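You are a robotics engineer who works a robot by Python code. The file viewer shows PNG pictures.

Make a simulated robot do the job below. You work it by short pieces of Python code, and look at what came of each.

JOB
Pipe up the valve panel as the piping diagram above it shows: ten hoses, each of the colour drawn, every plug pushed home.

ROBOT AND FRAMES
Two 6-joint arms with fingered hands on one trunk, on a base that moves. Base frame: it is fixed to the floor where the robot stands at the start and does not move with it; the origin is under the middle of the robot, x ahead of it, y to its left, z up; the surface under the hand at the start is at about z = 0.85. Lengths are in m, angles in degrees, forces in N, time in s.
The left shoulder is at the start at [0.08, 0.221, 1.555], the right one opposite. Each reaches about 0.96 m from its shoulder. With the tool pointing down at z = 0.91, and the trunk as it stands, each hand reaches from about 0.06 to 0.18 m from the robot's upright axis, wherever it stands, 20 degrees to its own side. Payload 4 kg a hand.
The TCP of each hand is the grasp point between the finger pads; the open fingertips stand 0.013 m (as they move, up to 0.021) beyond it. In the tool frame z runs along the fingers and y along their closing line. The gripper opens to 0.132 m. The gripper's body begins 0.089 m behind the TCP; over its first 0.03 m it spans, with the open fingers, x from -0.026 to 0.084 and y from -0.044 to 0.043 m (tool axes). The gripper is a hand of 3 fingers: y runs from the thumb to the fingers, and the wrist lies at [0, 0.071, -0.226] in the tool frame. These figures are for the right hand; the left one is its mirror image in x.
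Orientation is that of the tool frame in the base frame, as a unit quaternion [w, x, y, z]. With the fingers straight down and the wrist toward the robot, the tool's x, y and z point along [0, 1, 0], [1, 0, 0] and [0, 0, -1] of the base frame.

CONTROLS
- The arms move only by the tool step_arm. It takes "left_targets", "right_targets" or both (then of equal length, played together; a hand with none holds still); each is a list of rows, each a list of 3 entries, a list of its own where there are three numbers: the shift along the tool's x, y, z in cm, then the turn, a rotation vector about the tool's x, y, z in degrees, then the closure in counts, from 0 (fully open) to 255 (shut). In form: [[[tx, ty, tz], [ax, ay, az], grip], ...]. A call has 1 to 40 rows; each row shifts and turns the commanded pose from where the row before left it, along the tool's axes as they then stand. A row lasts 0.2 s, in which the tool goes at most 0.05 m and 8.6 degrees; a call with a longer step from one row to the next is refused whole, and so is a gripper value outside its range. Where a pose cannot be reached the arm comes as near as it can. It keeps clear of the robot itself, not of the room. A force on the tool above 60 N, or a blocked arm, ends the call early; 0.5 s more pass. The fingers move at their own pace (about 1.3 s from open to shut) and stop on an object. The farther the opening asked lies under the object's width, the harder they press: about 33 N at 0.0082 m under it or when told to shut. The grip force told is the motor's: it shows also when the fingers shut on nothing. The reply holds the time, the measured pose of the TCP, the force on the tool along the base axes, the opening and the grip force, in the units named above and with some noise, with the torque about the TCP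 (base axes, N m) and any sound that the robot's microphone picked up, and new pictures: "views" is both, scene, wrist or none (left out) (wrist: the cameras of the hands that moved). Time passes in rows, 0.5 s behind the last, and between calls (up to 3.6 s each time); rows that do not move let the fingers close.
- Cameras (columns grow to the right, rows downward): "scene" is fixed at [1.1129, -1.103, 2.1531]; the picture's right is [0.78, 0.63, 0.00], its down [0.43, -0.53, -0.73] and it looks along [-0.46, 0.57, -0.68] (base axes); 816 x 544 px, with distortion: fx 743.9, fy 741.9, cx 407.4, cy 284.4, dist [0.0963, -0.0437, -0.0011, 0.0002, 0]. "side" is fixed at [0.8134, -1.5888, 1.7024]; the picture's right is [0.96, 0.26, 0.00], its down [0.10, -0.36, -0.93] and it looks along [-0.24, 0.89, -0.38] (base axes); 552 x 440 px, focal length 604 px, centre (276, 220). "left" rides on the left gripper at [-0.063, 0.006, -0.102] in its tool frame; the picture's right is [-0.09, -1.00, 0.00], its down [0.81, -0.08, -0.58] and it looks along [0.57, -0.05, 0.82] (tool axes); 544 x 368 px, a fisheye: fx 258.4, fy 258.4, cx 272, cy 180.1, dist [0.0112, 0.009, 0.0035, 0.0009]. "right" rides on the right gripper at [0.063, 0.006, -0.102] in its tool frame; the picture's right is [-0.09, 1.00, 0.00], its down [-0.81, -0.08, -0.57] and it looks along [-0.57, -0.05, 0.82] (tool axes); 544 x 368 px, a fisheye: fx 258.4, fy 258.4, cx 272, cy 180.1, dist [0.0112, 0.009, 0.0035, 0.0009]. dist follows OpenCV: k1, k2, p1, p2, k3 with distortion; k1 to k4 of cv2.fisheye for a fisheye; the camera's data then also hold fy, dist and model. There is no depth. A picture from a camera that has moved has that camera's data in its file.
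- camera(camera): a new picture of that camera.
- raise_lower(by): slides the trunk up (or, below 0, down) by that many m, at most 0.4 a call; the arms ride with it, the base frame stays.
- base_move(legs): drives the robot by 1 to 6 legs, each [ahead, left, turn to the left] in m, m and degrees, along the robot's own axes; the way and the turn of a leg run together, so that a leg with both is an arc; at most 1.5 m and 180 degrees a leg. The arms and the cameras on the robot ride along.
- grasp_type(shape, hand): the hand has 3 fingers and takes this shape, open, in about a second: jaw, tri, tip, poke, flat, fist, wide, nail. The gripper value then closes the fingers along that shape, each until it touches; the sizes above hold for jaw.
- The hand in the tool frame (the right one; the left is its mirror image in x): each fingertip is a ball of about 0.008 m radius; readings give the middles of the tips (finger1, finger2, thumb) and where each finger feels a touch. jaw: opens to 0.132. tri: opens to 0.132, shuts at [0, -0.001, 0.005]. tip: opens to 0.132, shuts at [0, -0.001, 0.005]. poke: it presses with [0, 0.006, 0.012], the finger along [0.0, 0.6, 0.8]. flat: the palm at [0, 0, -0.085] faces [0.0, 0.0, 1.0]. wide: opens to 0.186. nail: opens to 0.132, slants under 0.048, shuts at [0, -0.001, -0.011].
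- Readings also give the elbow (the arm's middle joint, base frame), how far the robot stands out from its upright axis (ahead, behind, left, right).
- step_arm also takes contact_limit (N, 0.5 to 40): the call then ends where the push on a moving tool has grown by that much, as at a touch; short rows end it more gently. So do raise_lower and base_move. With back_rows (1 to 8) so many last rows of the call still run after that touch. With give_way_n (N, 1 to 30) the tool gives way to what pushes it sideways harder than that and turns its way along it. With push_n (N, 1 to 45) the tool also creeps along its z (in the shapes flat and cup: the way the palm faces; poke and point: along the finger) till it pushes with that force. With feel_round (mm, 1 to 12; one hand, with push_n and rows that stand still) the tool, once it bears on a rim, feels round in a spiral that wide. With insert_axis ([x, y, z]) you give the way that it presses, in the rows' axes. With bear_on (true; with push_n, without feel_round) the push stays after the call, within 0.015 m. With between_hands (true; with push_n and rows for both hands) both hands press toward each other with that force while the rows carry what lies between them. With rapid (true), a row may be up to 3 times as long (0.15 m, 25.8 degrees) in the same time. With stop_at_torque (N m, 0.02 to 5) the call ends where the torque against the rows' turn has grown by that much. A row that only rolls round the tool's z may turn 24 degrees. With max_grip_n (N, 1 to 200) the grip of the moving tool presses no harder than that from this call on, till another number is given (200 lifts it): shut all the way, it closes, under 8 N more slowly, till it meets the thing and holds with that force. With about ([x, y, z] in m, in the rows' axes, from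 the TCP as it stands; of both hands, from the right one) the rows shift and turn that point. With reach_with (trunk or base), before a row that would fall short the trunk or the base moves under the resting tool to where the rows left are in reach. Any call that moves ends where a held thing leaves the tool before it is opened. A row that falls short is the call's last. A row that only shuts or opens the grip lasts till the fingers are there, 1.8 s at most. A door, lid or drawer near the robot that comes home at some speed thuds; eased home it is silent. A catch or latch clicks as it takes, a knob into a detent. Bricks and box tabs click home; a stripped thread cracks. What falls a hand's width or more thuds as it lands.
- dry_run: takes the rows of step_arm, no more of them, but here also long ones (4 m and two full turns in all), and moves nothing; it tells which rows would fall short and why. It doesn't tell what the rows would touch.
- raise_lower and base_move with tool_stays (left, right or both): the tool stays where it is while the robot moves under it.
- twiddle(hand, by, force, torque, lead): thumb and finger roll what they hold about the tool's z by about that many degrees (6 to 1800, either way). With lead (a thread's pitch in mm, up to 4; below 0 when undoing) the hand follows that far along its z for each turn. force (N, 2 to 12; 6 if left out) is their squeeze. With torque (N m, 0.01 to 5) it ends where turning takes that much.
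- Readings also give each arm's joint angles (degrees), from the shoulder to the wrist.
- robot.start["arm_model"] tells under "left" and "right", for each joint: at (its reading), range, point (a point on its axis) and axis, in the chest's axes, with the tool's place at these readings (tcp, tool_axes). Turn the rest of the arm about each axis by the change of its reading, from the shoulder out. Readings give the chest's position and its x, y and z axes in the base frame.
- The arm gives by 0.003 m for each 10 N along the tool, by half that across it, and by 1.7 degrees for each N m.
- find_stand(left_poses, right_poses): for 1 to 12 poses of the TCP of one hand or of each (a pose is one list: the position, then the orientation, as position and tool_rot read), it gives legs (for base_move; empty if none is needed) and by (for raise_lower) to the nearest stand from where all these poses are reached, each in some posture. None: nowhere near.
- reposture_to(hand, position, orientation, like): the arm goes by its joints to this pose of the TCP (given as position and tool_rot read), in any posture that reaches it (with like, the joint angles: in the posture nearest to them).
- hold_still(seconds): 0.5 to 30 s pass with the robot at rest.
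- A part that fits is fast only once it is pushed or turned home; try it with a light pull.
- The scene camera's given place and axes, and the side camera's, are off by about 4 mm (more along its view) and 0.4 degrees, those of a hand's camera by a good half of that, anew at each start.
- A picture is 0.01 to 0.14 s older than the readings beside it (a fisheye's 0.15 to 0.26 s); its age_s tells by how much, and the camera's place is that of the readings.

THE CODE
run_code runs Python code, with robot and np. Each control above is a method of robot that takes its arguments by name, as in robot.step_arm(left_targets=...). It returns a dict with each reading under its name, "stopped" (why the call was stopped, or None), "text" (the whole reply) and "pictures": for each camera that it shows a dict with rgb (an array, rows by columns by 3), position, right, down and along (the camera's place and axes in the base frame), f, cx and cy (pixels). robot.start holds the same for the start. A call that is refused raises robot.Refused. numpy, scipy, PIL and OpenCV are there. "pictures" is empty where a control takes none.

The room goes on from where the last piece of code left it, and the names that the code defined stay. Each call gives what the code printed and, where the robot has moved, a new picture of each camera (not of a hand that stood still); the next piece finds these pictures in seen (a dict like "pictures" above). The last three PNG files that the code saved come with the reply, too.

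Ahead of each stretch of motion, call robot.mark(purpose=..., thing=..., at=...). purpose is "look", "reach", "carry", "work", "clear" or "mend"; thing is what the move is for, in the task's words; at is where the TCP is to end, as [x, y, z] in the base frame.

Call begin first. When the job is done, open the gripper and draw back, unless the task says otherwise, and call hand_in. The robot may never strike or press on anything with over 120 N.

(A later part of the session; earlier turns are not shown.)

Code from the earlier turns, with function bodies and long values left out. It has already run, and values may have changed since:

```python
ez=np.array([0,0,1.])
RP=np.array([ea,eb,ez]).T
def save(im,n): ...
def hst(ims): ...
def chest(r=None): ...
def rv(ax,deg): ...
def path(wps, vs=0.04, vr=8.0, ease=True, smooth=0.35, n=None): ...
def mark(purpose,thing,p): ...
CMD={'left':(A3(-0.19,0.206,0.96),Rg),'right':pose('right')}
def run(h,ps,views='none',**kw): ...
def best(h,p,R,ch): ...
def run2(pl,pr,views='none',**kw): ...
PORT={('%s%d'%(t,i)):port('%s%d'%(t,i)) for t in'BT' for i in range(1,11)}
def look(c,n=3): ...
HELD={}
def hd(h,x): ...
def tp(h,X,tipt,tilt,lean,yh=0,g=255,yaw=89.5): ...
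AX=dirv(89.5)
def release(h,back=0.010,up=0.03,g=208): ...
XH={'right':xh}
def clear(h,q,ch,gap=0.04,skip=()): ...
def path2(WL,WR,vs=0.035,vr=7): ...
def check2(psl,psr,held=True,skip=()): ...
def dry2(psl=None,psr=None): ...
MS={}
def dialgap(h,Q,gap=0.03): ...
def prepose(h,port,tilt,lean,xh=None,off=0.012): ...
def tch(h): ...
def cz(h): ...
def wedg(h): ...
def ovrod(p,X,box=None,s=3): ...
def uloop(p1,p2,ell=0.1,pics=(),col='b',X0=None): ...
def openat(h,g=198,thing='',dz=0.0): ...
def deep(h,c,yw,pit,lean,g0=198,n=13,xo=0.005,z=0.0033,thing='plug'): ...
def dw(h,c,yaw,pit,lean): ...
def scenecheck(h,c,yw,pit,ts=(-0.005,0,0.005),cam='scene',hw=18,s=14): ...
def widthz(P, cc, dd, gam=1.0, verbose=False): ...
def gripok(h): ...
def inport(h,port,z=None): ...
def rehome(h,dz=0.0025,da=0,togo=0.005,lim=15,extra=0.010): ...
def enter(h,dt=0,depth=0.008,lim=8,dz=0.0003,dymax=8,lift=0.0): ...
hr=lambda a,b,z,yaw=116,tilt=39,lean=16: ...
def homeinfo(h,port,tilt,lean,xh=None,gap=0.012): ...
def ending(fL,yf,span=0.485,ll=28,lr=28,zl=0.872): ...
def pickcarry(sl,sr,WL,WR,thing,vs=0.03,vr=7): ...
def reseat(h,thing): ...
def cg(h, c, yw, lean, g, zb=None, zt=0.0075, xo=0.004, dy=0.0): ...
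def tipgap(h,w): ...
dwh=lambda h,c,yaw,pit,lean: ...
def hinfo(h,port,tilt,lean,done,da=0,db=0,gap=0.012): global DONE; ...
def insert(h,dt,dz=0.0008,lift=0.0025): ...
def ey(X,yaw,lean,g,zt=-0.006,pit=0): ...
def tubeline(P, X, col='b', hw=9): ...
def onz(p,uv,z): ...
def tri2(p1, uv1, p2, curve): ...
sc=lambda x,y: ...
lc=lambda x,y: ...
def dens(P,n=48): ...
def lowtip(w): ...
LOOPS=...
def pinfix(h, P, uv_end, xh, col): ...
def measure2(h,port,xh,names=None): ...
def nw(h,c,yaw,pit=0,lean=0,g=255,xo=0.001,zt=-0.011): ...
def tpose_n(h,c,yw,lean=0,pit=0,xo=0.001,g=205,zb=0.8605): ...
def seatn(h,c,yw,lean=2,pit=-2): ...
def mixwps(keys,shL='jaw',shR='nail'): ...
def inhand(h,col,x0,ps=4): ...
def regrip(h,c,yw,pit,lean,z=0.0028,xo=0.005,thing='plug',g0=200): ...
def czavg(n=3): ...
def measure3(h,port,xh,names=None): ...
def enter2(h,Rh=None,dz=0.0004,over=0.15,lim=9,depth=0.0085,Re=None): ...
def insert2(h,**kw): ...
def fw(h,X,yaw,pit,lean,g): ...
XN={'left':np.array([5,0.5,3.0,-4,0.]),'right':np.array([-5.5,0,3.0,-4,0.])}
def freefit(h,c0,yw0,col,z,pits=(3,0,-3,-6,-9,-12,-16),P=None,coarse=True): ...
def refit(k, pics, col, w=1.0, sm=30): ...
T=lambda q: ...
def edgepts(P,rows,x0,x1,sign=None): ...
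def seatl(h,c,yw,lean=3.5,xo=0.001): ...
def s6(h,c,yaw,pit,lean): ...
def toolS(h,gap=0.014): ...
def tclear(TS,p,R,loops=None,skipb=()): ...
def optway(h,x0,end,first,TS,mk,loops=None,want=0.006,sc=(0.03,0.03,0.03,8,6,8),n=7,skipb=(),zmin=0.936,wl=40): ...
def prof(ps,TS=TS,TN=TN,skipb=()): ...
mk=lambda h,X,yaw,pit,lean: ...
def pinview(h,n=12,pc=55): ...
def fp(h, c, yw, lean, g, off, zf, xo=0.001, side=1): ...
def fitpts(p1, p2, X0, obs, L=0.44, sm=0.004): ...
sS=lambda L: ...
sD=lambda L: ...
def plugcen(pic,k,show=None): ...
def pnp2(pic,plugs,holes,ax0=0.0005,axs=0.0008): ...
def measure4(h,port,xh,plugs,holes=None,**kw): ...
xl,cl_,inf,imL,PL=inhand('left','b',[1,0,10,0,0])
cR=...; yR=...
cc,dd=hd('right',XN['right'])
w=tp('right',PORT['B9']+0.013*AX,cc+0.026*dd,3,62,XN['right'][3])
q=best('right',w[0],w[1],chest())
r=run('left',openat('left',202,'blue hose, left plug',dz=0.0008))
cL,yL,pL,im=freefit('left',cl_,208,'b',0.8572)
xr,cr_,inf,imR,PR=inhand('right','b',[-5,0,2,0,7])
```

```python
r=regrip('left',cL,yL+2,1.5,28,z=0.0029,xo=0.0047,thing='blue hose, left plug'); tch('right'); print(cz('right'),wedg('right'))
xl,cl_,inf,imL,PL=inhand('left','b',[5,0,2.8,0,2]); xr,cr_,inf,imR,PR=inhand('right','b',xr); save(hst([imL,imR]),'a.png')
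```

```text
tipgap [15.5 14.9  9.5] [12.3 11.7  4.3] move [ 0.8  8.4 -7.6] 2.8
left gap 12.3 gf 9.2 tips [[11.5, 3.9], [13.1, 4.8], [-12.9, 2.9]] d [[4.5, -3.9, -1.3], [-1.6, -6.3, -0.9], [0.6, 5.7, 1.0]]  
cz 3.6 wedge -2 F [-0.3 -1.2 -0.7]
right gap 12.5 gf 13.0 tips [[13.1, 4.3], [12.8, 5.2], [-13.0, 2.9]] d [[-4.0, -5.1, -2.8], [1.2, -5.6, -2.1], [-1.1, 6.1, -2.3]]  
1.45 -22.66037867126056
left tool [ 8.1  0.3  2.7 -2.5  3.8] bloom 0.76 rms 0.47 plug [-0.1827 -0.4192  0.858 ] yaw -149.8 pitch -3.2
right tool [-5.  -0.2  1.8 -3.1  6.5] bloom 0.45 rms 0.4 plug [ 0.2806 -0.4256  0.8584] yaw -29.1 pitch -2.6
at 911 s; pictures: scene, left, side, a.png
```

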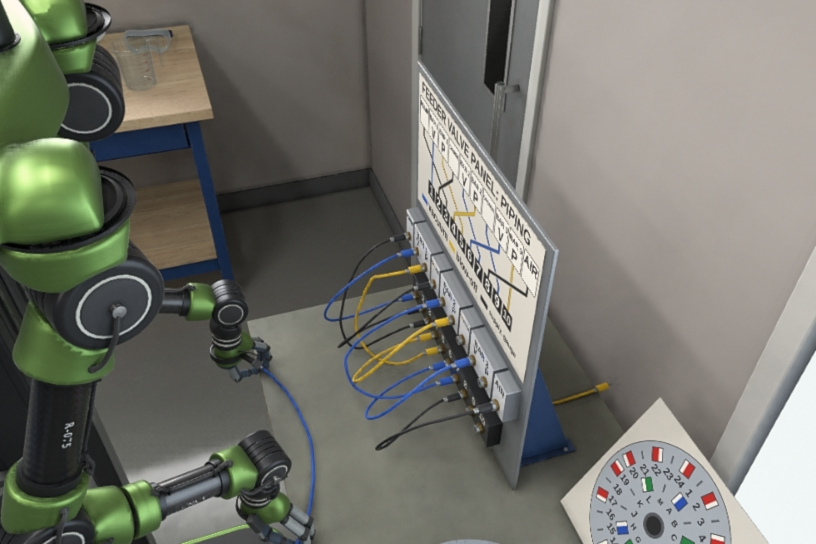

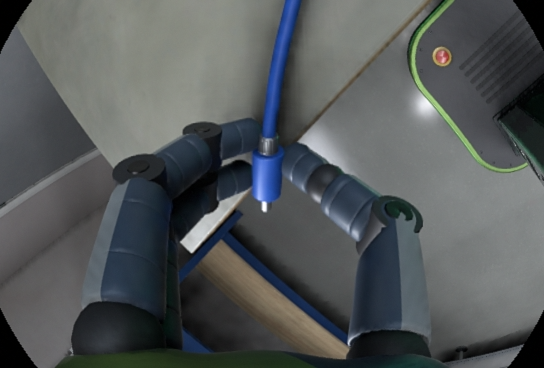

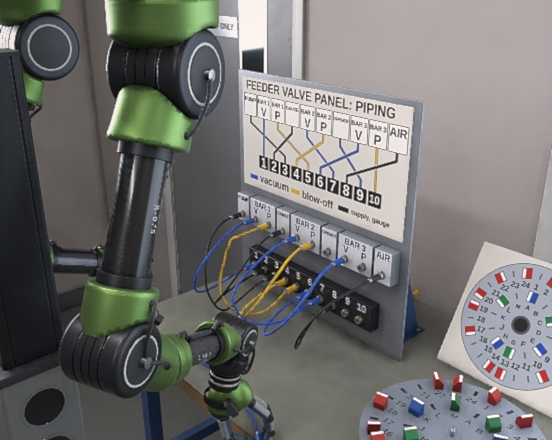

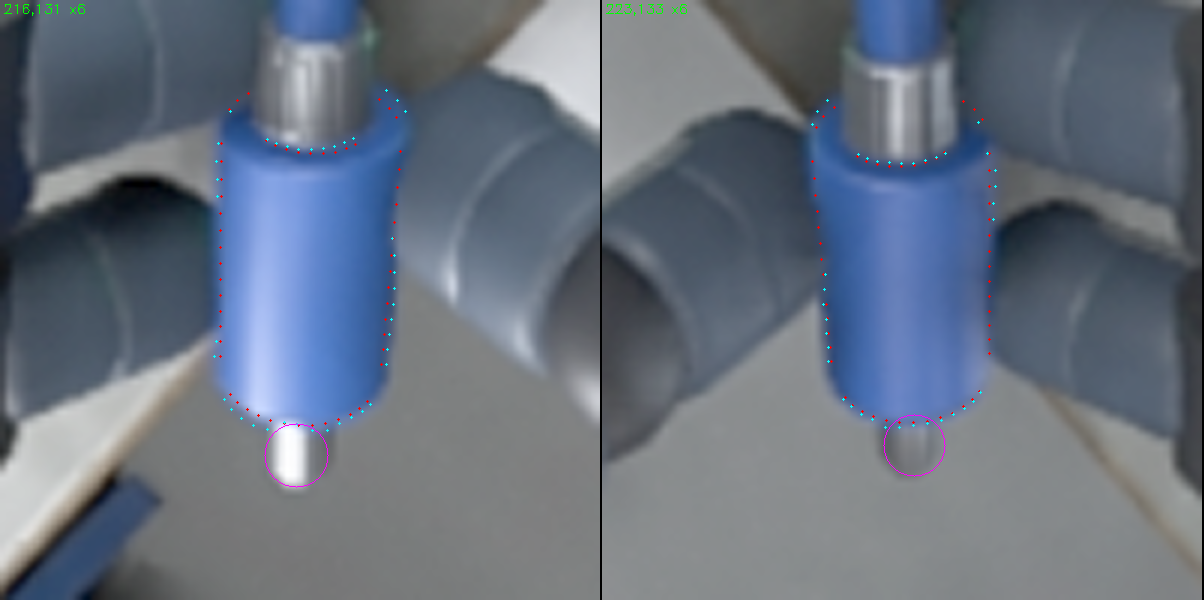

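```python
p,R=CMD['right'][0],CMD['right'][1]; p1=p-R[:,2]*0.0013
mark('mend','blue hose, right plug: set the grip a little shallower',p1)
r=run('right',[(p,R,220),(p,R,214),(p1,R,214),(p1,R,228),(p1,R,255),(p1,R,255)],max_grip_n=13); tch('right'); tch('left'); print(cz('right'),wedg('right'),cz('left'),wedg('left'))
xl,cl_,inf,imL,PL=inhand('left','b',xl); xr,cr_,inf,imR,PR=inhand('right','b',[xr[0],xr[1],cz('right'),xr[3],xr[4]]); save(hst([imL,imR]),'a.png')
```

```text
right gap 15.2 gf 13.1 tips [[13.1, 4.7], [13.6, 4.2], [-12.4, 2.8]] d [[-4.2, -3.0, -1.0], [1.4, -6.6, 0.0], [0.0, 5.7, -1.0]]  
left gap 11.4 gf 12.7 tips [[11.5, 3.9], [13.1, 4.8], [-12.9, 2.9]] d [[3.1, -5.3, -1.6], [-1.1, -5.6, -1.9], [1.2, 5.7, 0.2]]  
2.875 -9.584050549706303 2.85 -7.880151150113933
left tool [ 8.4  0.5  2.7 -2.8  3.3] bloom 0.78 rms 0.49 plug [-0.1829 -0.4191  0.8583] yaw -149.3 pitch -2.9
right tool [-5.6  0.5  2.8 -3.   4.8] bloom 0.63 rms 0.3 plug [ 0.2791 -0.4246  0.8575] yaw -29.8 pitch -1.3
at 913 s; pictures: scene, side, a.png
```

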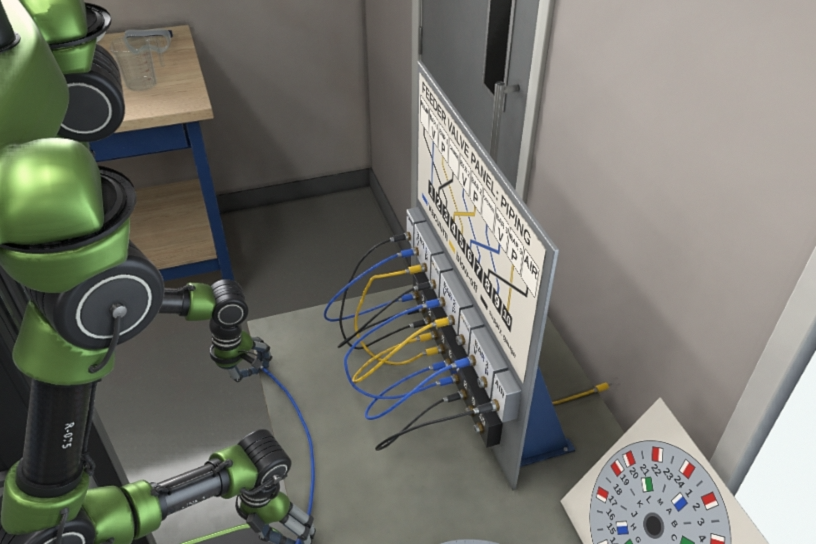

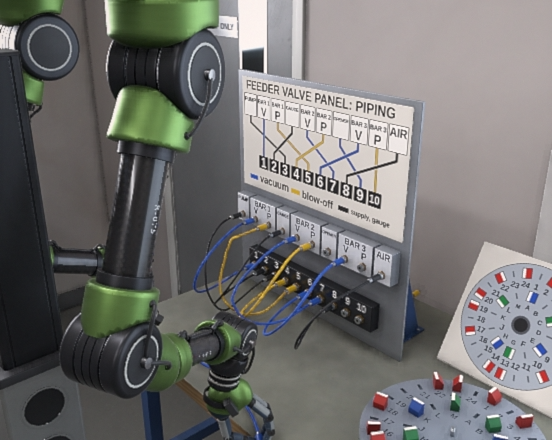

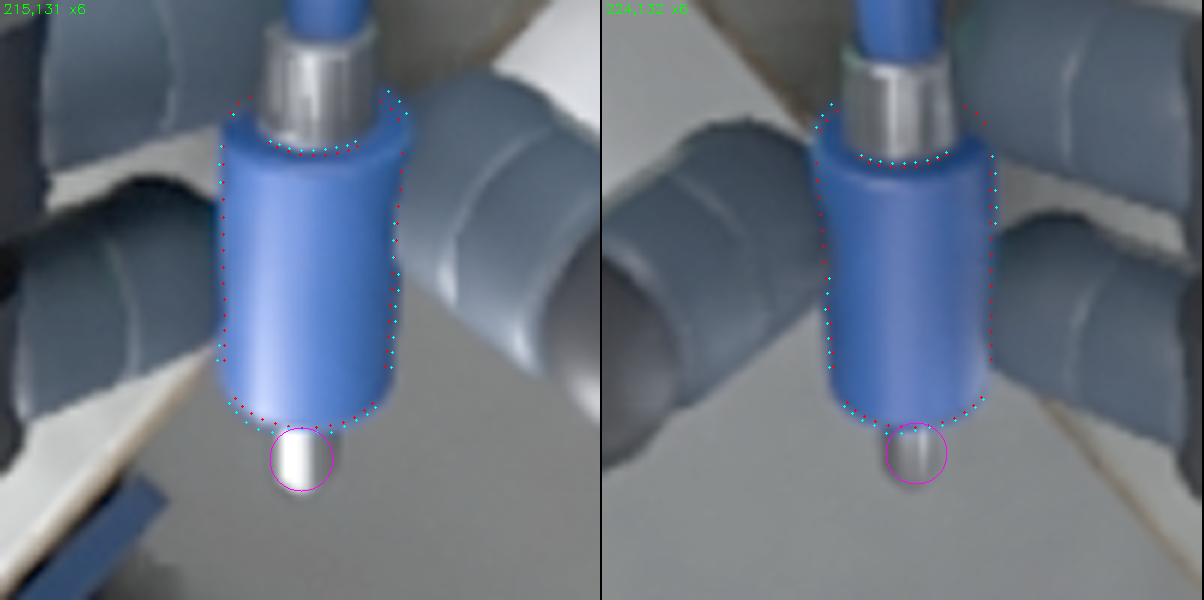

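```python
XH['left']=xl.copy(); HELD['left']=hd('left',xl); XH['right']=xr.copy(); HELD['right']=hd('right',xr)
S1=look('scene',8); D1=look('side',8)
sS2=lambda L:(np.array(L,float)+0.5)/4-0.5
X10=LOOPS['h10']; LOOPS['h8']=dens(LOOPS['h8'])
LOOPS['h10']=dens(uloop('B8','T10',pics=[S1,D1],col='k',X0=X10[::8].tolist()+[X10[-1]])); LOOPS['h10']=refit('h10',[S1,D1],'k',sm=15); print(np.round(LOOPS['h10'][::4],3).tolist())
save(hst([ovrod(S1,LOOPS['h10'],s=5),ovrod(D1,LOOPS['h10'],s=6)]),'a.png')
TSr,TNr=toolS('right'); pre=prepose('right','B9',7,20)
x0=[[0.2,-0.33,1.03,50,14,30],[0.18,-0.225,1.05,86,12,20],[0.193,-0.125,0.995,94,8,12],[0.172,-0.098,0.942,94,8,17]]
xo_=optway('right',x0,[pre],[],TSr,dw,loops=['h10','h8'],skipb=('B9',)); print(np.round(xo_,3))
ps=path([dw('right',v[:3],*v[3:]) for v in xo_]+[pre],vs=0.014); prof(ps,TSr,TNr,skipb=('B9',))
```

```text
[[0.104, -0.079, 0.933], [0.109, -0.114, 0.92], [0.12, -0.148, 0.909], [0.138, -0.182, 0.906], [0.157, -0.211, 0.917], [0.177, -0.231, 0.941], [0.197, -0.237, 0.972], [0.212, -0.23, 1.005], [0.225, -0.21, 1.033], [0.236, -0.18, 1.052], [0.241, -0.146, 1.065], [0.246, -0.109, 1.072]]
[[ 0.2   -0.33   1.03  50.    14.    30.   ]
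 [ 0.195 -0.231  1.068 85.477 12.367 22.987]
 [ 0.189 -0.103  0.993 95.213  7.028  4.485]
 [ 0.164 -0.089  0.946 94.21   7.165 13.029]]
81tip/h10 s164 | 74tip/h10 s162 | 67tip/h10 s161 | 60tip/h10 s162 | 55tip/h10 s164 | 46tip/h10 s167 | 39tip/h10 s161 | 33tip/h10 s149 | 26fin/h10 s138 | 16fin/h10 s126 | 6fin/h10 s115 | -2fin/h10 s104 | -8fin/h10 s93 | -8fin/h10 s82 | -4fin/h10 s72 | -8fin/h10 s61 | -9fin/h10 s49 | -5fin/h10 s38 | -3fin/h10 s27 | 3fin/h8 s19 | 4han/h10 s17 | 4han/h10 s16 | 4han/h10 s14 | 6han/h8 s15 | 7han/h8 s18 | 8han/h8 s15
at 913 s; pictures: a.png
```

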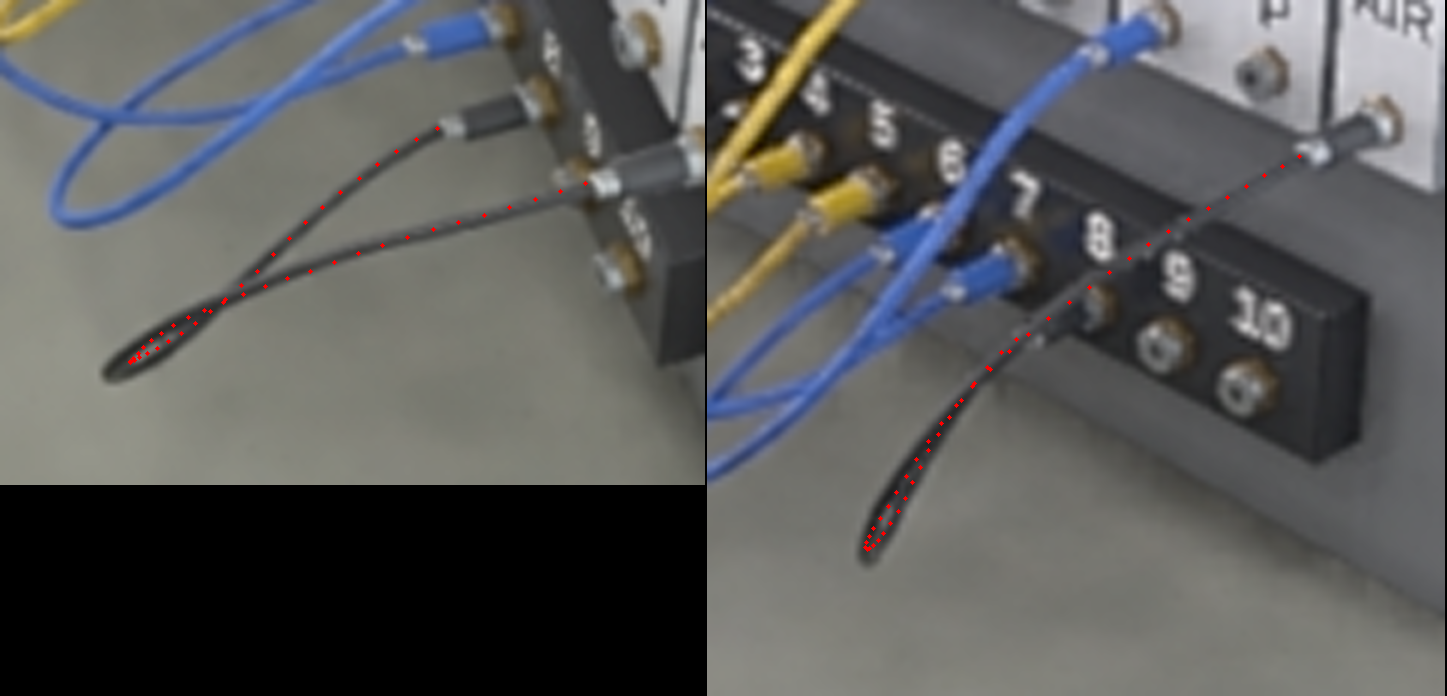

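```python
x0=[[0.175,-0.32,1.025,55,14,28],[0.158,-0.225,1.035,86,12,16],[0.178,-0.16,1.03,92,10,10],[0.187,-0.11,0.99,94,8,7],[0.166,-0.092,0.944,94,8,14]]
xo_=optway('right',x0,[pre],[],TSr,dw,loops=['h10','h8'],skipb=('B9',),n=5); print(np.round(xo_,3))
ps=path([dw('right',v[:3],*v[3:]) for v in xo_]+[pre],vs=0.014); prof(ps,TSr,TNr,skipb=('B9',))
```

```text
[[ 0.175 -0.32   1.025 55.    14.    28.   ]
 [ 0.158 -0.225  1.035 86.    12.    16.   ]
 [ 0.179 -0.147  1.056 93.841  9.456 10.094]
 [ 0.188 -0.091  0.988 96.05   7.377  4.219]
 [ 0.163 -0.085  0.945 94.11   7.418 13.293]]
79tip/h10 s159 | 73tip/h10 s161 | 66tip/h10 s163 | 56tip/h10 s164 | 46fin/h10 s166 | 38fin/h10 s158 | 31fin/h10 s146 | 26fin/h10 s133 | 22fin/h10 s121 | 18fin/h10 s109 | 16fin/h10 s96 | 13tip/h8 s84 | 12tip/h8 s73 | 12fin/h10 s61 | 6fin/h10 s53 | -2fin/h10 s46 | -2fin/h10 s39 | -3fin/h10 s32 | 0fin/h8 s26 | 0fin/h10 s20 | 5fin/h10 s13 | 4han/h10 s12 | 5han/h10 s12 | 5han/h10 s11 | 6han/h8 s14 | 7han/h8 s17 | 8han/h8 s15
at 913 s; pictures: none, as the robot has not moved
```

```python
WR=[(*CMD['right'],255),dw('right',(0.268,-0.418,0.92),-17,8,29),dw('right',(0.215,-0.36,1.005),32,14,31),dw('right',(0.162,-0.235,1.035),80,13,20),dw('right',(0.178,-0.147,1.052),93,10,12),dw('right',(0.188,-0.097,0.99),96,7.5,5.5),dw('right',(0.165,-0.088,0.946),94,7.5,13.5),pre]
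WL=[(*CMD['left'],255),dw('left',(-0.178,-0.417,0.918),203,6,30),dw('left',(-0.165,-0.40,0.99),190,12,35),dw('left',(-0.125,-0.372,1.018),177,12,36),dw('left',(-0.08,-0.352,1.02),170,12,36),dw('left',(-0.058,-0.342,1.01),167,12,36),dw('left',(-0.052,-0.338,1.002),166,12,36),dw('left',(-0.05,-0.335,1.0),165,12,36)]
psl,psr=path2(WL,WR,vs=0.02,vr=7); print(len(psl))
ol,orr=check2(psl,psr,skip=('B9',)); prof(psr[-18:],TSr,TNr,skipb=('B9',)); print(np.round(orr['m'])); dry2(psl,psr)
```

```text
35
left n 35 ikerr 0.0000 margin 9.9@26 [ -36.  -29.  125.   -9. -105.   24.] maxstep 3 clear 0.081 hand-table@0 end [ -38.  -26.  121.  -10. -103.   22.]
right n 35 ikerr 0.0000 margin 9.4@20 [ -23.   -6.  113.  -25. -106.  -64.] maxstep 9 clear 0.012 hand-T10@31 end [-16.  18.  66. -21. -83. -71.]
arms ((np.float64(0.111), 'wrist', 'elbow'), 32) loops (0.075, 'tip', 'h5', 34, array([-0.023, -0.248,  0.971])) (-0.003, 'finger', 'h10', 26, array([ 0.244, -0.128,  1.069]))
span [0.463 0.453 0.434 0.408 0.381 0.348 0.323 0.321 0.33  0.342 0.346 0.331] max 0.463
left row max 1.8 cm 2.4 deg; right row max 2.1 cm 6.9 deg; 
50tip/h10 s162 | 40fin/h10 s163 | 30fin/h10 s146 | 23fin/h10 s129 | 18fin/h10 s111 | 14fin/h10 s94 | 11fin/h10 s78 | 9fin/h10 s63 | 6fin/h10 s51 | -3fin/h10 s40 | -3fin/h10 s30 | 0fin/h10 s22 | 2fin/h10 s16 | 1han/h10 s12 | 1han/h10 s12 | 4han/h10 s13 | 8han/h8 s17 | 8han/h8 s15
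[33. 30. 26. 23. 21. 18. 17. 15. 14. 13. 13. 12. 12. 11. 11. 10. 10. 10.  9.  9.  9. 10. 10. 10. 10. 11. 13. 15. 18. 21. 23. 26. 29. 31. 32.]
dry: every row is in reach
at 913 s; pictures: scene, side
```

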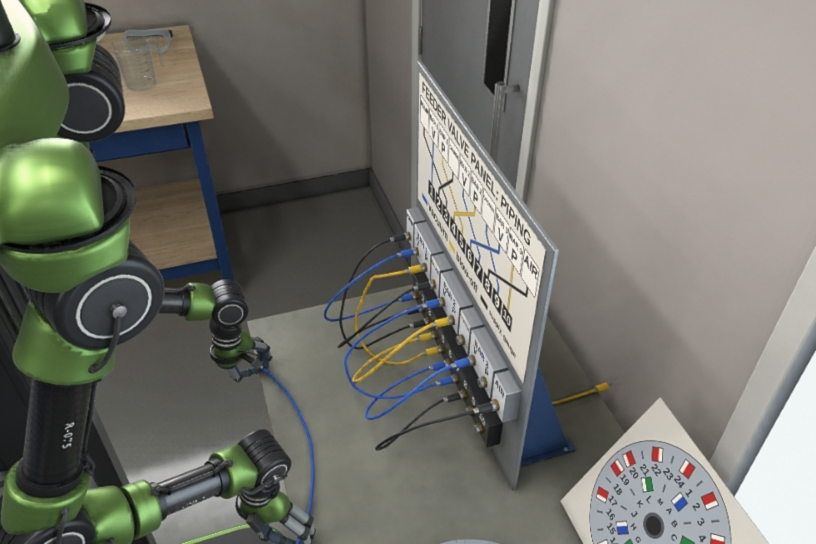

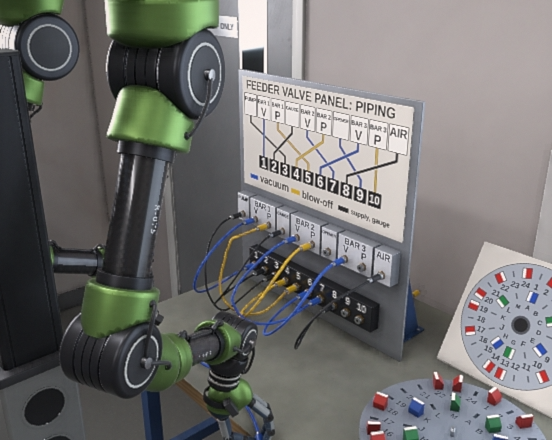

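```python
mark('carry','blue hose, right plug to port 9',pre[0])
r=run2(psl,psr,max_grip_n=13); print(r['stopped'],r.get('heard')); tch('left'); tch('right'); print(cz('left'),cz('right'))
print(np.round(np.array(r['left_contact_force'])@RP,1),np.round(np.array(r['right_contact_force'])@RP,1))
```

```text
None None
left gap 10.8 gf 9.3 tips [[11.5, 3.9], [13.1, 4.8], [-12.9, 2.9]] d [[2.6, -4.3, -2.3], [-1.0, -4.5, -1.0], [0.6, 7.2, -0.6]]  
right gap 12.6 gf 12.8 tips [[13.1, 4.7], [13.2, 5.4], [-12.3, 3.2]] d [[-3.7, -3.5, -0.6], [0.8, -6.6, -1.6], [-1.2, 7.2, -0.7]]  
2.5 3.2250000000000005
[-0.1 -0.3 -0.5] [-0.2  0.6 -0.2]
at 921 s; pictures: scene, right, left, side
```

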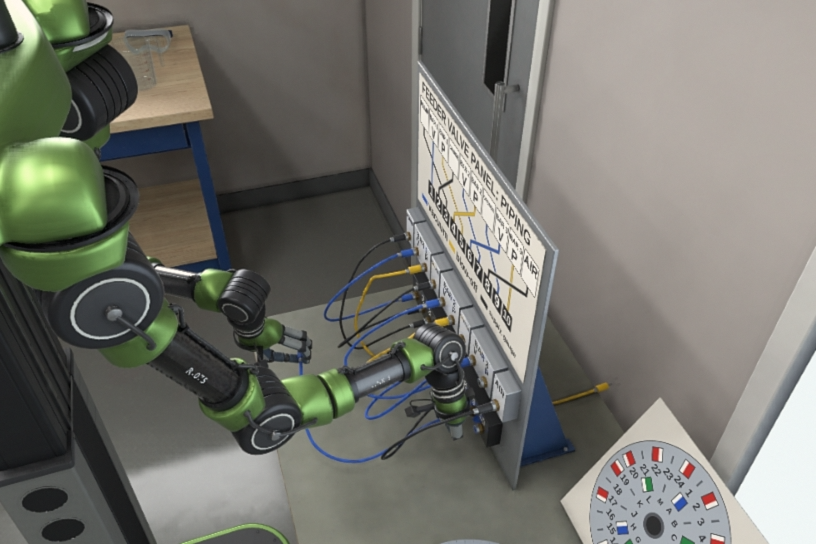

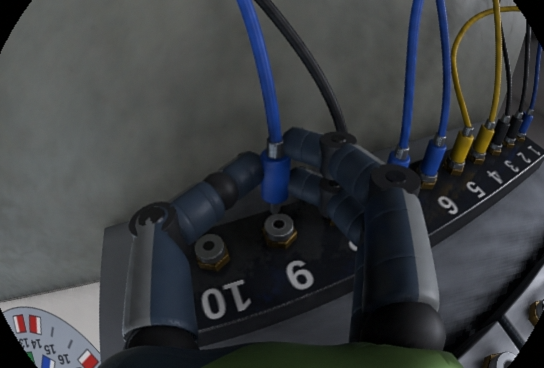

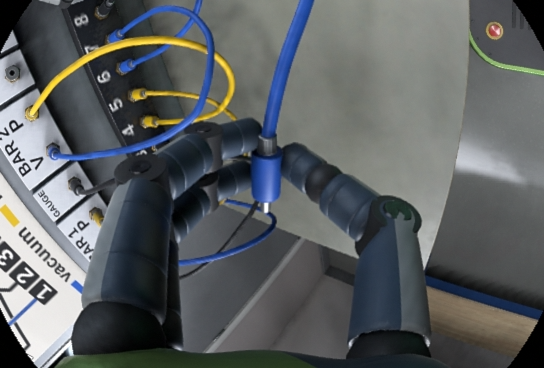

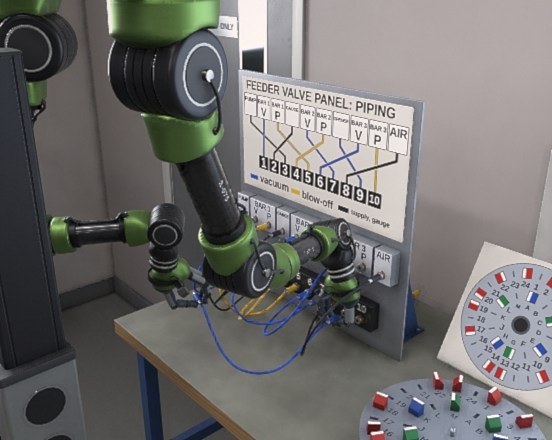

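```python
xr,c_,inf,im,P=inhand('right','b',XH['right']); save(im,'b.png')
e=measure3('right','B9',xr,['B9','B10']); e=measure4('right','B9',xr,('B4','B5','B6'),['B9','B10']); P=pinview('right',pc=60)
```

```text
right tool [-5.9  0.4  2.8 -6.4  2.5] bloom 0.39 rms 0.25 plug [ 0.1495 -0.0797  0.9331] yaw 84.6 pitch 2.8
pnp [-0.4 -1.4 -0.8] [-0.02 -0.04  0.04] sd [0.6 0.8 0.7] {'B9': (-0.0, -0.1), 'B10': (0.0, 0.1)}
held [-5.9  0.4  2.8 -6.4  2.5] tip-hole [  2.7 -11.8   0.1] yaw 84.6 pitch 2.8 tilt 7.0
pnp2 [-0.8 -1.3 -0.8] [-0.02 -0.25  0.02] ax 0.5 sd [0.5 0.6 0.6] {'B9': [0.2, 0.1], 'B10': [-0.2, -0.0], 'B4': [-2.4, -0.4], 'B5': [0.5, -0.1], 'B6': [0.2, 0.3]}
held [-5.9  0.4  2.8 -6.4  2.5] tip-hole [  2.7 -11.7   0. ] yaw 84.6 pitch 2.8 tilt 7.0
pin crop origin 251 186 x12
at 921 s; pictures: b.png, a.png, c.png
```

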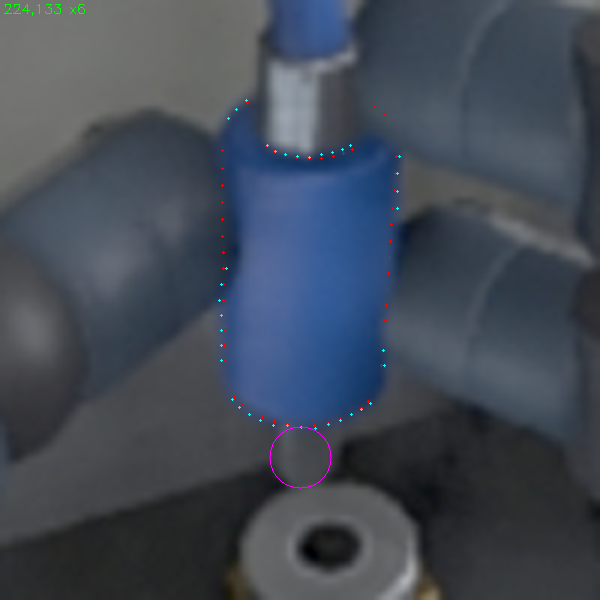

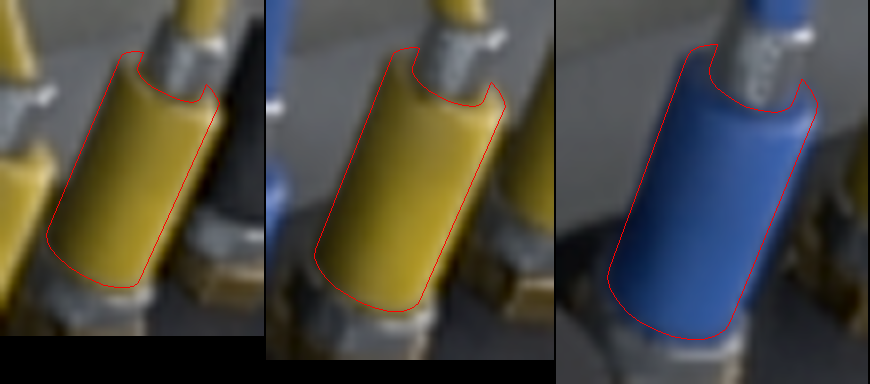

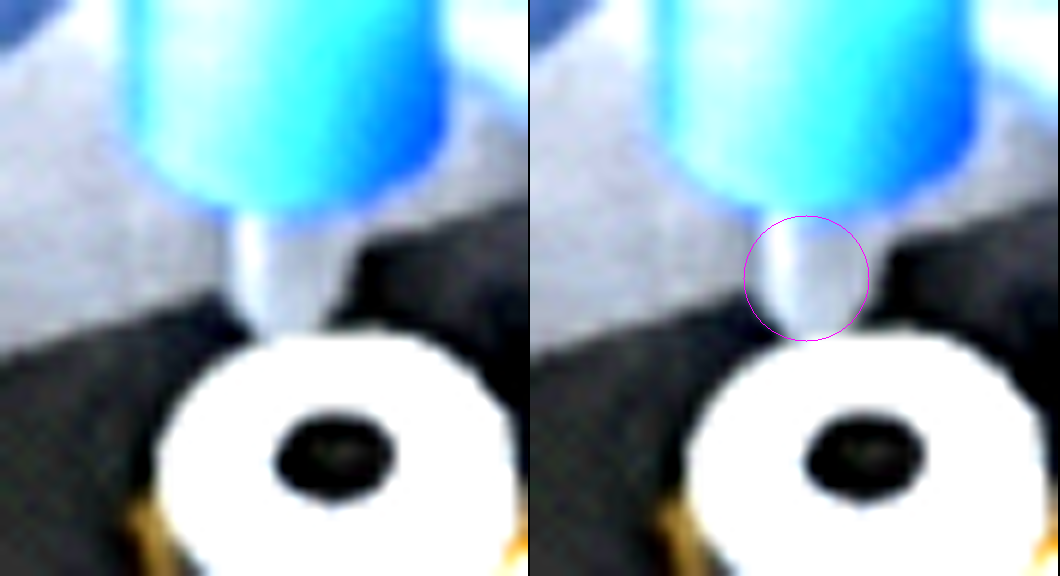

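```python
xr[3]=-5.3; e=measure4('right','B9',xr,('B5','B6'),['B9','B10'])
Rt=MS['right']['tcp'][1]; Re=rv(ez,3.0)@Rt; cc,dd=HELD['right']
w=(PORT['B9']+0.013*AX-Re@(cc+0.026*dd),Re); q=best('right',w[0],w[1],chest()); print(clear('right',q,chest(),0.012,skip=('B9',('tip','botblk'),'dial')))
r=insert2('right',Re=Re,up=0.0006,dz=0.0004)
```

```text
pnp2 [-0.6 -1.3 -0.9] [-0.01 -0.16  0.05] ax 0.6 sd [0.5 0.6 0.6] {'B9': [0.2, -0.1], 'B10': [-0.1, 0.1], 'B5': [-0.2, -0.1], 'B6': [-0.0, -0.1]}
held [-5.9  0.4  2.8 -5.3  2.5] tip-hole [  2.2 -11.7   0.2] yaw 85.7 pitch 3.2 tilt 7.0
(-0.0008, 'flange', 'T9')
grip shift [ 0.5 -0.   1.8]
enter: depth 5.9 F [-1.1 -5.8 -0.3] M [-0.04  0.    0.05]  None
right gap 12.8 gf 16.1 tips [[13.7, 5.8], [13.2, 5.4], [-11.0, 2.6]] d [[-5.4, -5.0, -0.6], [0.7, -4.9, -1.9], [-0.2, 6.3, -0.1]]  
cz 3.4 wedge -7
home: depth 10.5 F [ 0.4 -7.1  2.8] M [-0.01  0.03  0.06] stopped HEARD None
right gap 0.0122 gf 19.7 touch [[0.0081, 0.0102, 0.0052], [-0.0107, 0.0079, 0.0037], [-0.0018, -0.0049, 0.0027]] [-10, -18, 1]
rehome: depth 12.5 F [-1.  -6.9  2.3] M [-0.02  0.03  0.05] stopped HEARD snap
right gap 11.9 gf 20.3 tips [[13.7, 5.8], [13.2, 5.4], [-11.0, 2.6]] d [[-4.0, -4.5, -1.1], [1.2, -5.2, -0.8], [-0.6, 6.1, 0.3]] snap stopped in row 10 (right hand): the force on the tool changed by as much as was asked; the commanded pose now lies on the row's line, as far along as the tool got
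['T3', 'B5', 'B6', 'T8', 'B4', 'T6', 'B7', 'T5', 'B8', 'T10', 'B3', 'T1', 'B2', 'T4', 'B1', 'T2', 'B9']
at 929 s; pictures: scene, right, side, a.png
```

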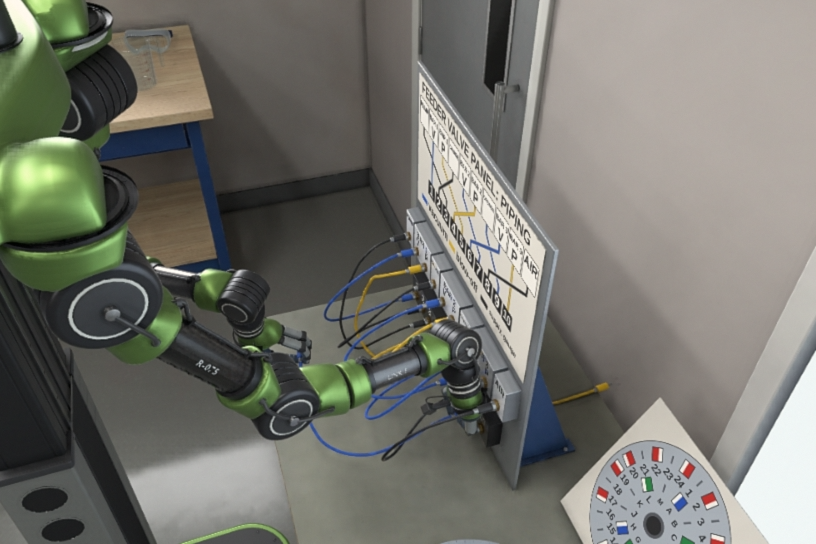

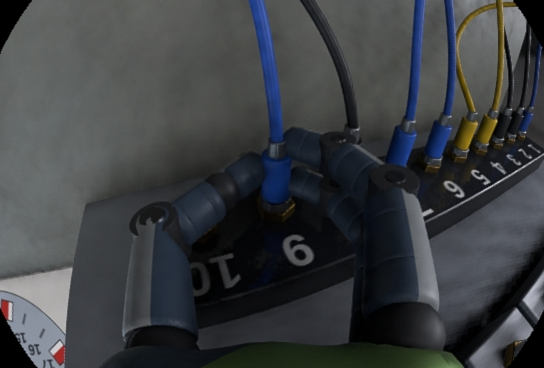

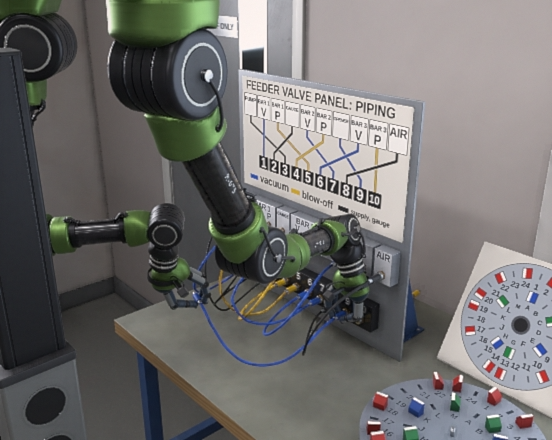

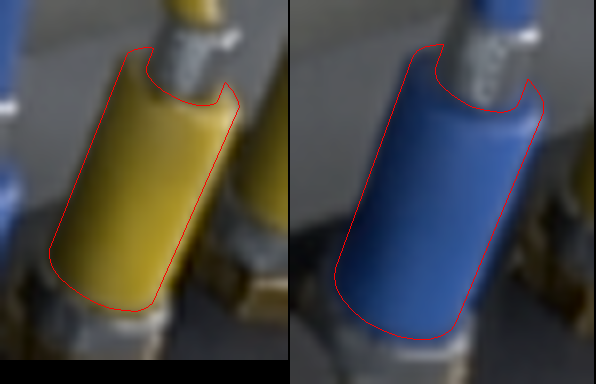

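```python
xl,c_,inf,im,P=inhand('left','b',XH['left']); XH['left']=xl.copy(); HELD['left']=hd('left',xl); save(im,'b.png')
for lean in (6,10,14): print(lean,[homeinfo('left','T7',t,lean,xl) for t in (1,3)])
op,out=release('right',back=0.012,up=0.02); TSro,_=toolS('right',0.024); print(out[0][0])
mk=lambda h,X,yaw,pit,lean: fw(h,X,yaw,pit,lean,208)
x0=[[0.165,-0.088,0.955,93,9,15],[0.188,-0.10,0.995,95,8,6],[0.18,-0.15,1.06,93,10,12]]
xe=optway('right',x0,[fw('right',(0.175,-0.24,1.06),78,12,22,208)],[out[0]],TSro,mk,loops=['h10','h8'],skipb=('B9',),zmin=0.955,sc=(0.02,0.02,0.02,4,5,6)); print(np.round(xe,3))
preL=prepose('left','T7',max(1.5,xl[4]),10)
WR=[out[0]]+[mk('right',v[:3],*v[3:]) for v in xe]+[fw('right',(0.175,-0.24,1.06),78,12,22,206),fw('right',(0.215,-0.32,1.05),48,10,30,202),fw('right',(0.255,-0.365,1.03),20,8,32,200),fw('right',(0.27,-0.375,1.02),10,6,32,200)]
c0=(*CMD['left'],255)
WL=[c0,c0,c0,dw('left',(-0.048,-0.33,1.02),162,13,37),dw('left',(-0.025,-0.30,1.07),142,15,38),dw('left',(0.04,-0.23,1.105),110,16,36),dw('left',(0.076,-0.135,1.09),91,10,22),preL]
psl,psr=path2(WL,WR,vs=0.02,vr=7); print(len(psl))
ol,orr=check2(psl,psr,held=False,skip=('B9','T7')); prof(psr[:18],TSro,TNr,skipb=('B9',))
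dry2([c0]*3+psl,op+psr)
```

```text
left tool [ 8.5  0.5  2.7 -3.2  3. ] bloom 0.65 rms 0.32 plug [-0.0526 -0.3319  1.0011] yaw 166.2 pitch 7.6
6 [(5, (0.0108, 'finger', 'T6'), (0.02, 'finger', 'h6')), (5, (0.01, 'finger', 'T6'), (0.018, 'finger', 'h6'))]
10 [(6, (0.0079, 'finger', 'T6'), (0.017, 'finger', 'h6')), (6, (0.0072, 'finger', 'T6'), (0.016, 'finger', 'h6'))]
14 [(6, (0.0051, 'finger', 'T6'), (0.015, 'finger', 'h6')), (7, (0.0045, 'finger', 'T6'), (0.014, 'finger', 'h6'))]
[ 0.1512 -0.0616  0.9361]
[[ 0.168 -0.102  0.955 92.453 12.342 12.203]
 [ 0.188 -0.084  0.993 95.436  6.984  4.24 ]
 [ 0.181 -0.147  1.079 93.385  9.661 11.776]]
33
left n 33 ikerr 0.0000 margin 3.6@30 [ -28.   22.   85.  -27. -111.  -72.] maxstep 8 clear 0.012 finger-T6@32 end [ -28.   27.   76.  -31. -111.  -73.]
right n 33 ikerr 0.0000 margin 6.4@18 [ -21.  -13.  122.  -21. -109.  -56.] maxstep 7 clear 0.004 finger-T10@6 end [ -13.  -36.  130.   -6. -103.    3.]
arms ((np.float64(0.094), 'wrist', 'wrist'), 19) loops (0.011, 'finger', 'h6', 32, array([ 0.024, -0.087,  1.073])) (-0.002, 'finger', 'h10', 7, array([ 0.246, -0.099,  1.073]))
left row max 2.0 cm 6.4 deg; right row max 2.2 cm 5.8 deg; 
12han/h10 s8 | 6han/h8 s16 | 1han/h8 s25 | 2han/h10 s24 | 4han/h10 s12 | 5fin/h10 s7 | 0fin/h10 s4 | -3fin/h10 s5 | -3fin/h10 s14 | 7fin/h10 s25 | 15tip/h8 s37 | 21tip/h8 s50 | 22fin/h10 s63 | 22fin/h10 s79 | 22fin/h10 s96 | 24fin/h10 s113 | 29fin/h10 s130 | 36fin/h10 s145
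dry: every row is in reach
at 929 s; pictures: scene, side, b.png
```

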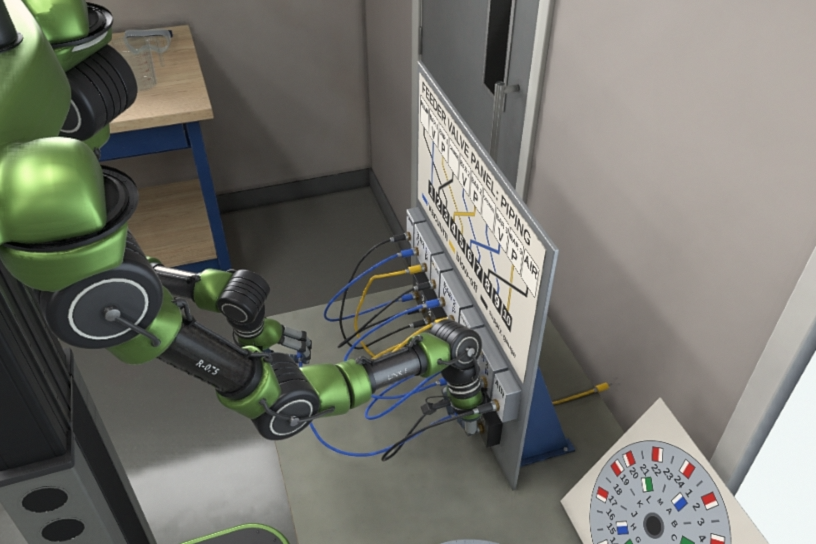

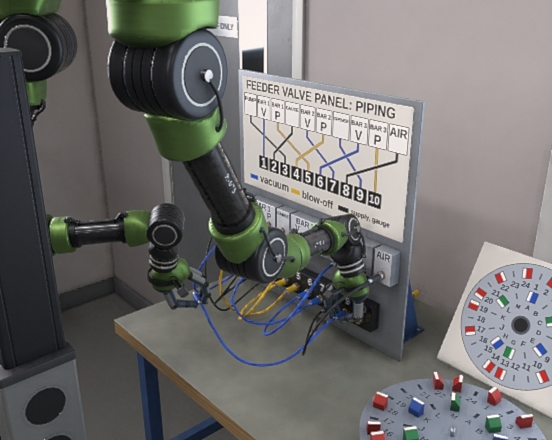

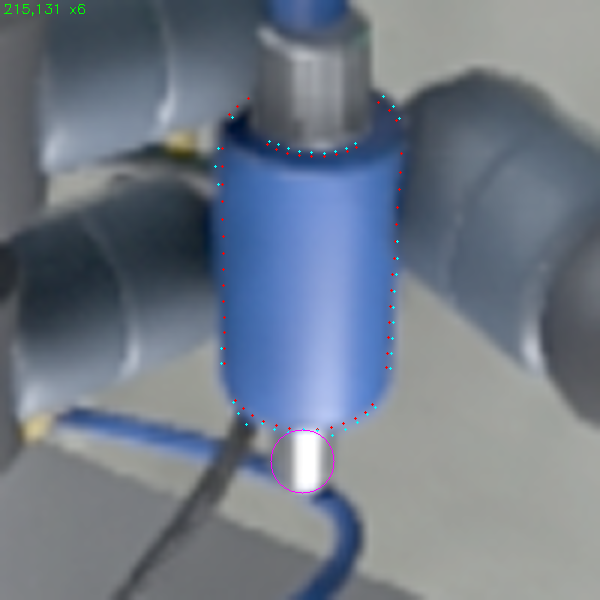

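```python
WR[1:4]=[mk('right',(0.165,-0.088,0.955),93,10,14),mk('right',(0.187,-0.102,0.996),95,8,5),mk('right',(0.181,-0.15,1.072),93,10,12)]
psl,psr=path2(WL,WR,vs=0.02,vr=7); ol,orr=check2(psl,psr,held=False,skip=('B9','T7')); prof(psr[:14],TSro,TNr,skipb=('B9',))
if orr['clear']>0.005 and dry2([c0]*3+psl,op+psr):
    k=next(i for i,p in enumerate(psl) if np.linalg.norm(p[0]-c0[0])>1e-4); print(k)
    mark('clear','blue hose, plug in port 9',psr[k][0]); r=run('right',op+psr[:k],max_grip_n=13); print(r['stopped'])
    if not r['stopped']:
        mark('carry','blue hose, left plug to OPENER',preL[0]); r=run2(psl[k:],psr[k:],max_grip_n=13); print(r['stopped'],r.get('heard')); tch('left'); print(cz('left'),np.round(np.array(r['left_contact_force'])@RP,1))
```

```text
left n 32 ikerr 0.0000 margin 3.6@29 [ -28.   22.   85.  -27. -111.  -72.] maxstep 8 clear 0.012 finger-T6@31 end [ -28.   27.   76.  -31. -111.  -73.]
right n 32 ikerr 0.0000 margin 6.3@17 [ -21.  -14.  123.  -20. -109.  -54.] maxstep 6 clear 0.004 flange-T9@0 end [ -13.  -36.  130.   -6. -103.    3.]
arms ((np.float64(0.094), 'wrist', 'wrist'), 18) loops (0.011, 'finger', 'h6', 31, array([ 0.024, -0.087,  1.073])) (-0.004, 'finger', 'h10', 7, array([ 0.245, -0.118,  1.07 ]))
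left row max 1.9 cm 6.3 deg; right row max 2.1 cm 5.7 deg; 
11han/h10 s4 | 7han/h10 s8 | 2han/h10 s12 | 3han/h10 s15 | 3fin/h8 s15 | 0fin/h8 s18 | -4fin/h10 s22 | -6fin/h10 s28 | 3fin/h10 s36 | 12fin/h10 s45 | 16fin/h10 s55 | 17fin/h10 s69 | 19fin/h10 s84 | 21fin/h10 s102
at 929 s; pictures: none, as the robot has not moved
```

```python
WR[1:4]=[mk('right',(0.164,-0.088,0.955),93,10,14),mk('right',(0.185,-0.098,0.996),95,8,5),mk('right',(0.177,-0.147,1.074),93,10,11)]
psl,psr=path2(WL,WR,vs=0.02,vr=7); ol,orr=check2(psl,psr,held=False,skip=('B9','T7')); prof(psr[:14],TSro,TNr,skipb=('B9',))
if orr['clear']>0.003 and dry2([c0]*3+psl,op+psr):
    k=next(i for i,p in enumerate(psl) if np.linalg.norm(p[0]-c0[0])>1e-4); print(k)
    mark('clear','blue hose, plug in port 9',psr[k][0]); r=run('right',op+psr[:k],max_grip_n=13); print(r['stopped'])
    if not r['stopped']:
        mark('carry','blue hose, left plug to OPENER',preL[0]); r=run2(psl[k:],psr[k:],max_grip_n=13); print(r['stopped'],r.get('heard')); tch('left'); print(cz('left'),np.round(np.array(r['left_contact_force'])@RP,1))
```

```text
left n 32 ikerr 0.0000 margin 3.6@29 [ -28.   22.   85.  -27. -111.  -72.] maxstep 8 clear 0.012 finger-T6@31 end [ -28.   27.   76.  -31. -111.  -73.]
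right n 32 ikerr 0.0000 margin 6.4@17 [ -21.  -14.  123.  -20. -109.  -55.] maxstep 6 clear 0.004 flange-T9@0 end [ -13.  -36.  130.   -6. -103.    3.]
arms ((np.float64(0.094), 'wrist', 'wrist'), 18) loops (0.011, 'finger', 'h6', 31, array([ 0.024, -0.087,  1.073])) (-0.002, 'finger', 'h8', 6, array([ 0.137, -0.106,  1.066]))
left row max 2.0 cm 6.3 deg; right row max 2.1 cm 5.7 deg; 
11han/h10 s4 | 7han/h10 s9 | 3han/h10 s13 | 5fin/h8 s15 | 3fin/h8 s15 | -1fin/h8 s14 | -4fin/h8 s17 | -2fin/h10 s23 | 4fin/h8 s31 | 10tip/h8 s41 | 16tip/h8 s52 | 21fin/h10 s66 | 21fin/h10 s82 | 22fin/h10 s99
dry: every row is in reach
5
None
None None
left gap 10.8 gf 9.1 tips [[11.5, 3.9], [13.1, 4.8], [-11.8, 2.6]] d [[3.0, -4.6, -1.9], [-1.5, -3.9, -0.7], [0.3, 6.1, -0.3]]  
2.6750000000000003 [-0.  -0.4  0. ]
at 938 s; pictures: scene, right, left, side
```

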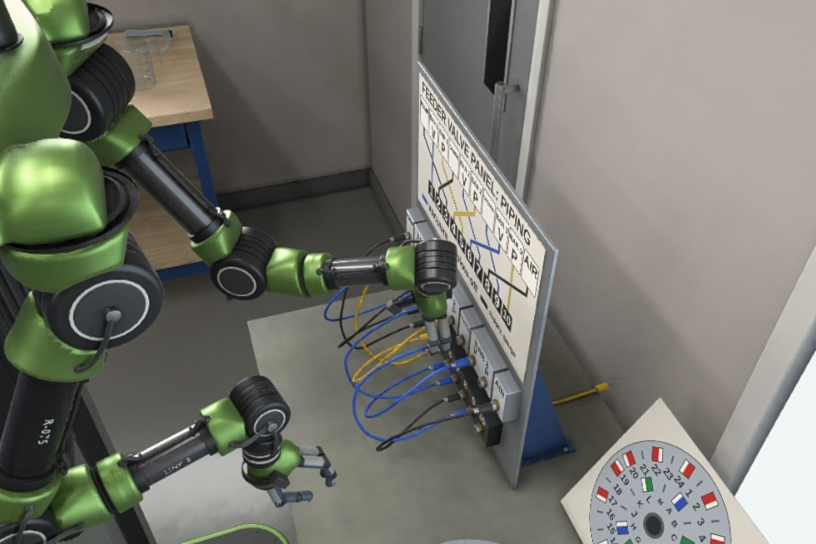

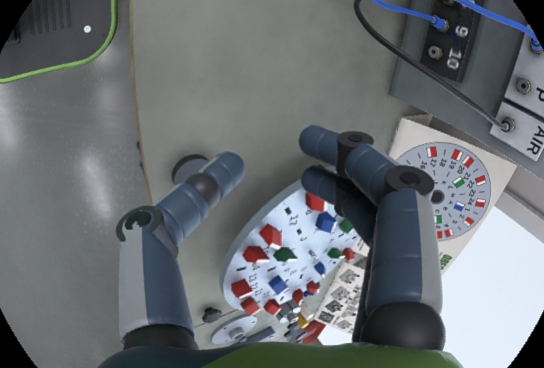

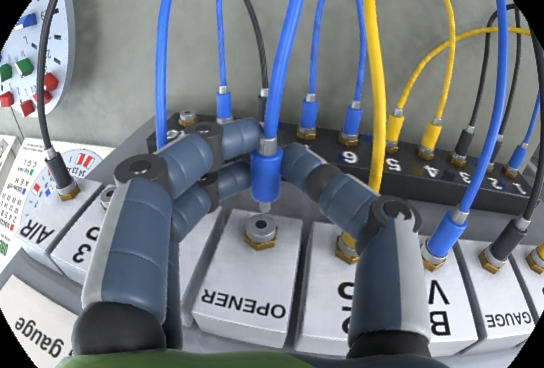

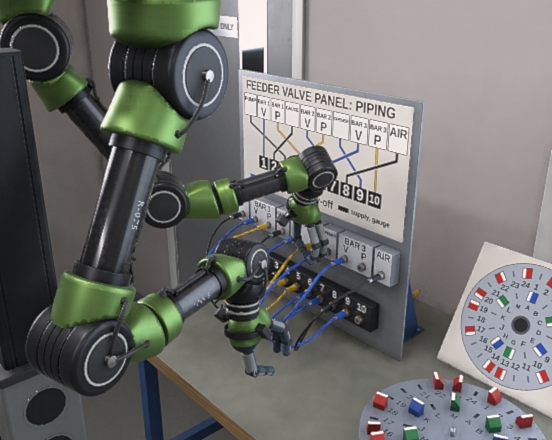

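```python
xl,c_,inf,im,P=inhand('left','b',XH['left']); save(im,'b.png')
e=measure4('left','T7',xl,('B1','B4','B5','B6','B7','T5'),['T7','B10','T9']); P=pinview('left',pc=80)
```

```text
left tool [ 7.9  0.9  2.6 -2.9  5.4] bloom 0.74 rms 0.43 plug [ 0.0764 -0.0793  1.0745] yaw 89.2 pitch -2.2
pnp2 [ 0.8  0.3 -1.4] [-0.08  0.03  0.05] ax 0.8 sd [0.3 0.4 0.3] {'T7': [-0.4, 0.4], 'B10': [0.3, -0.5], 'T9': [0.0, 0.0], 'B1': [-0.4, -0.4], 'B4': [0.1, -0.0], 'B6': [0.6, 0.2], 'B7': [-0.1, 0.4], 'T5': [0.1, -0.5]}
held [ 7.9  0.9  2.6 -2.9  5.4] tip-hole [ -1.5 -10.5  -2.1] yaw 89.3 pitch -2.3 tilt 3.0
pin crop origin 242 183 x12
at 938 s; pictures: b.png, a.png, c.png
```

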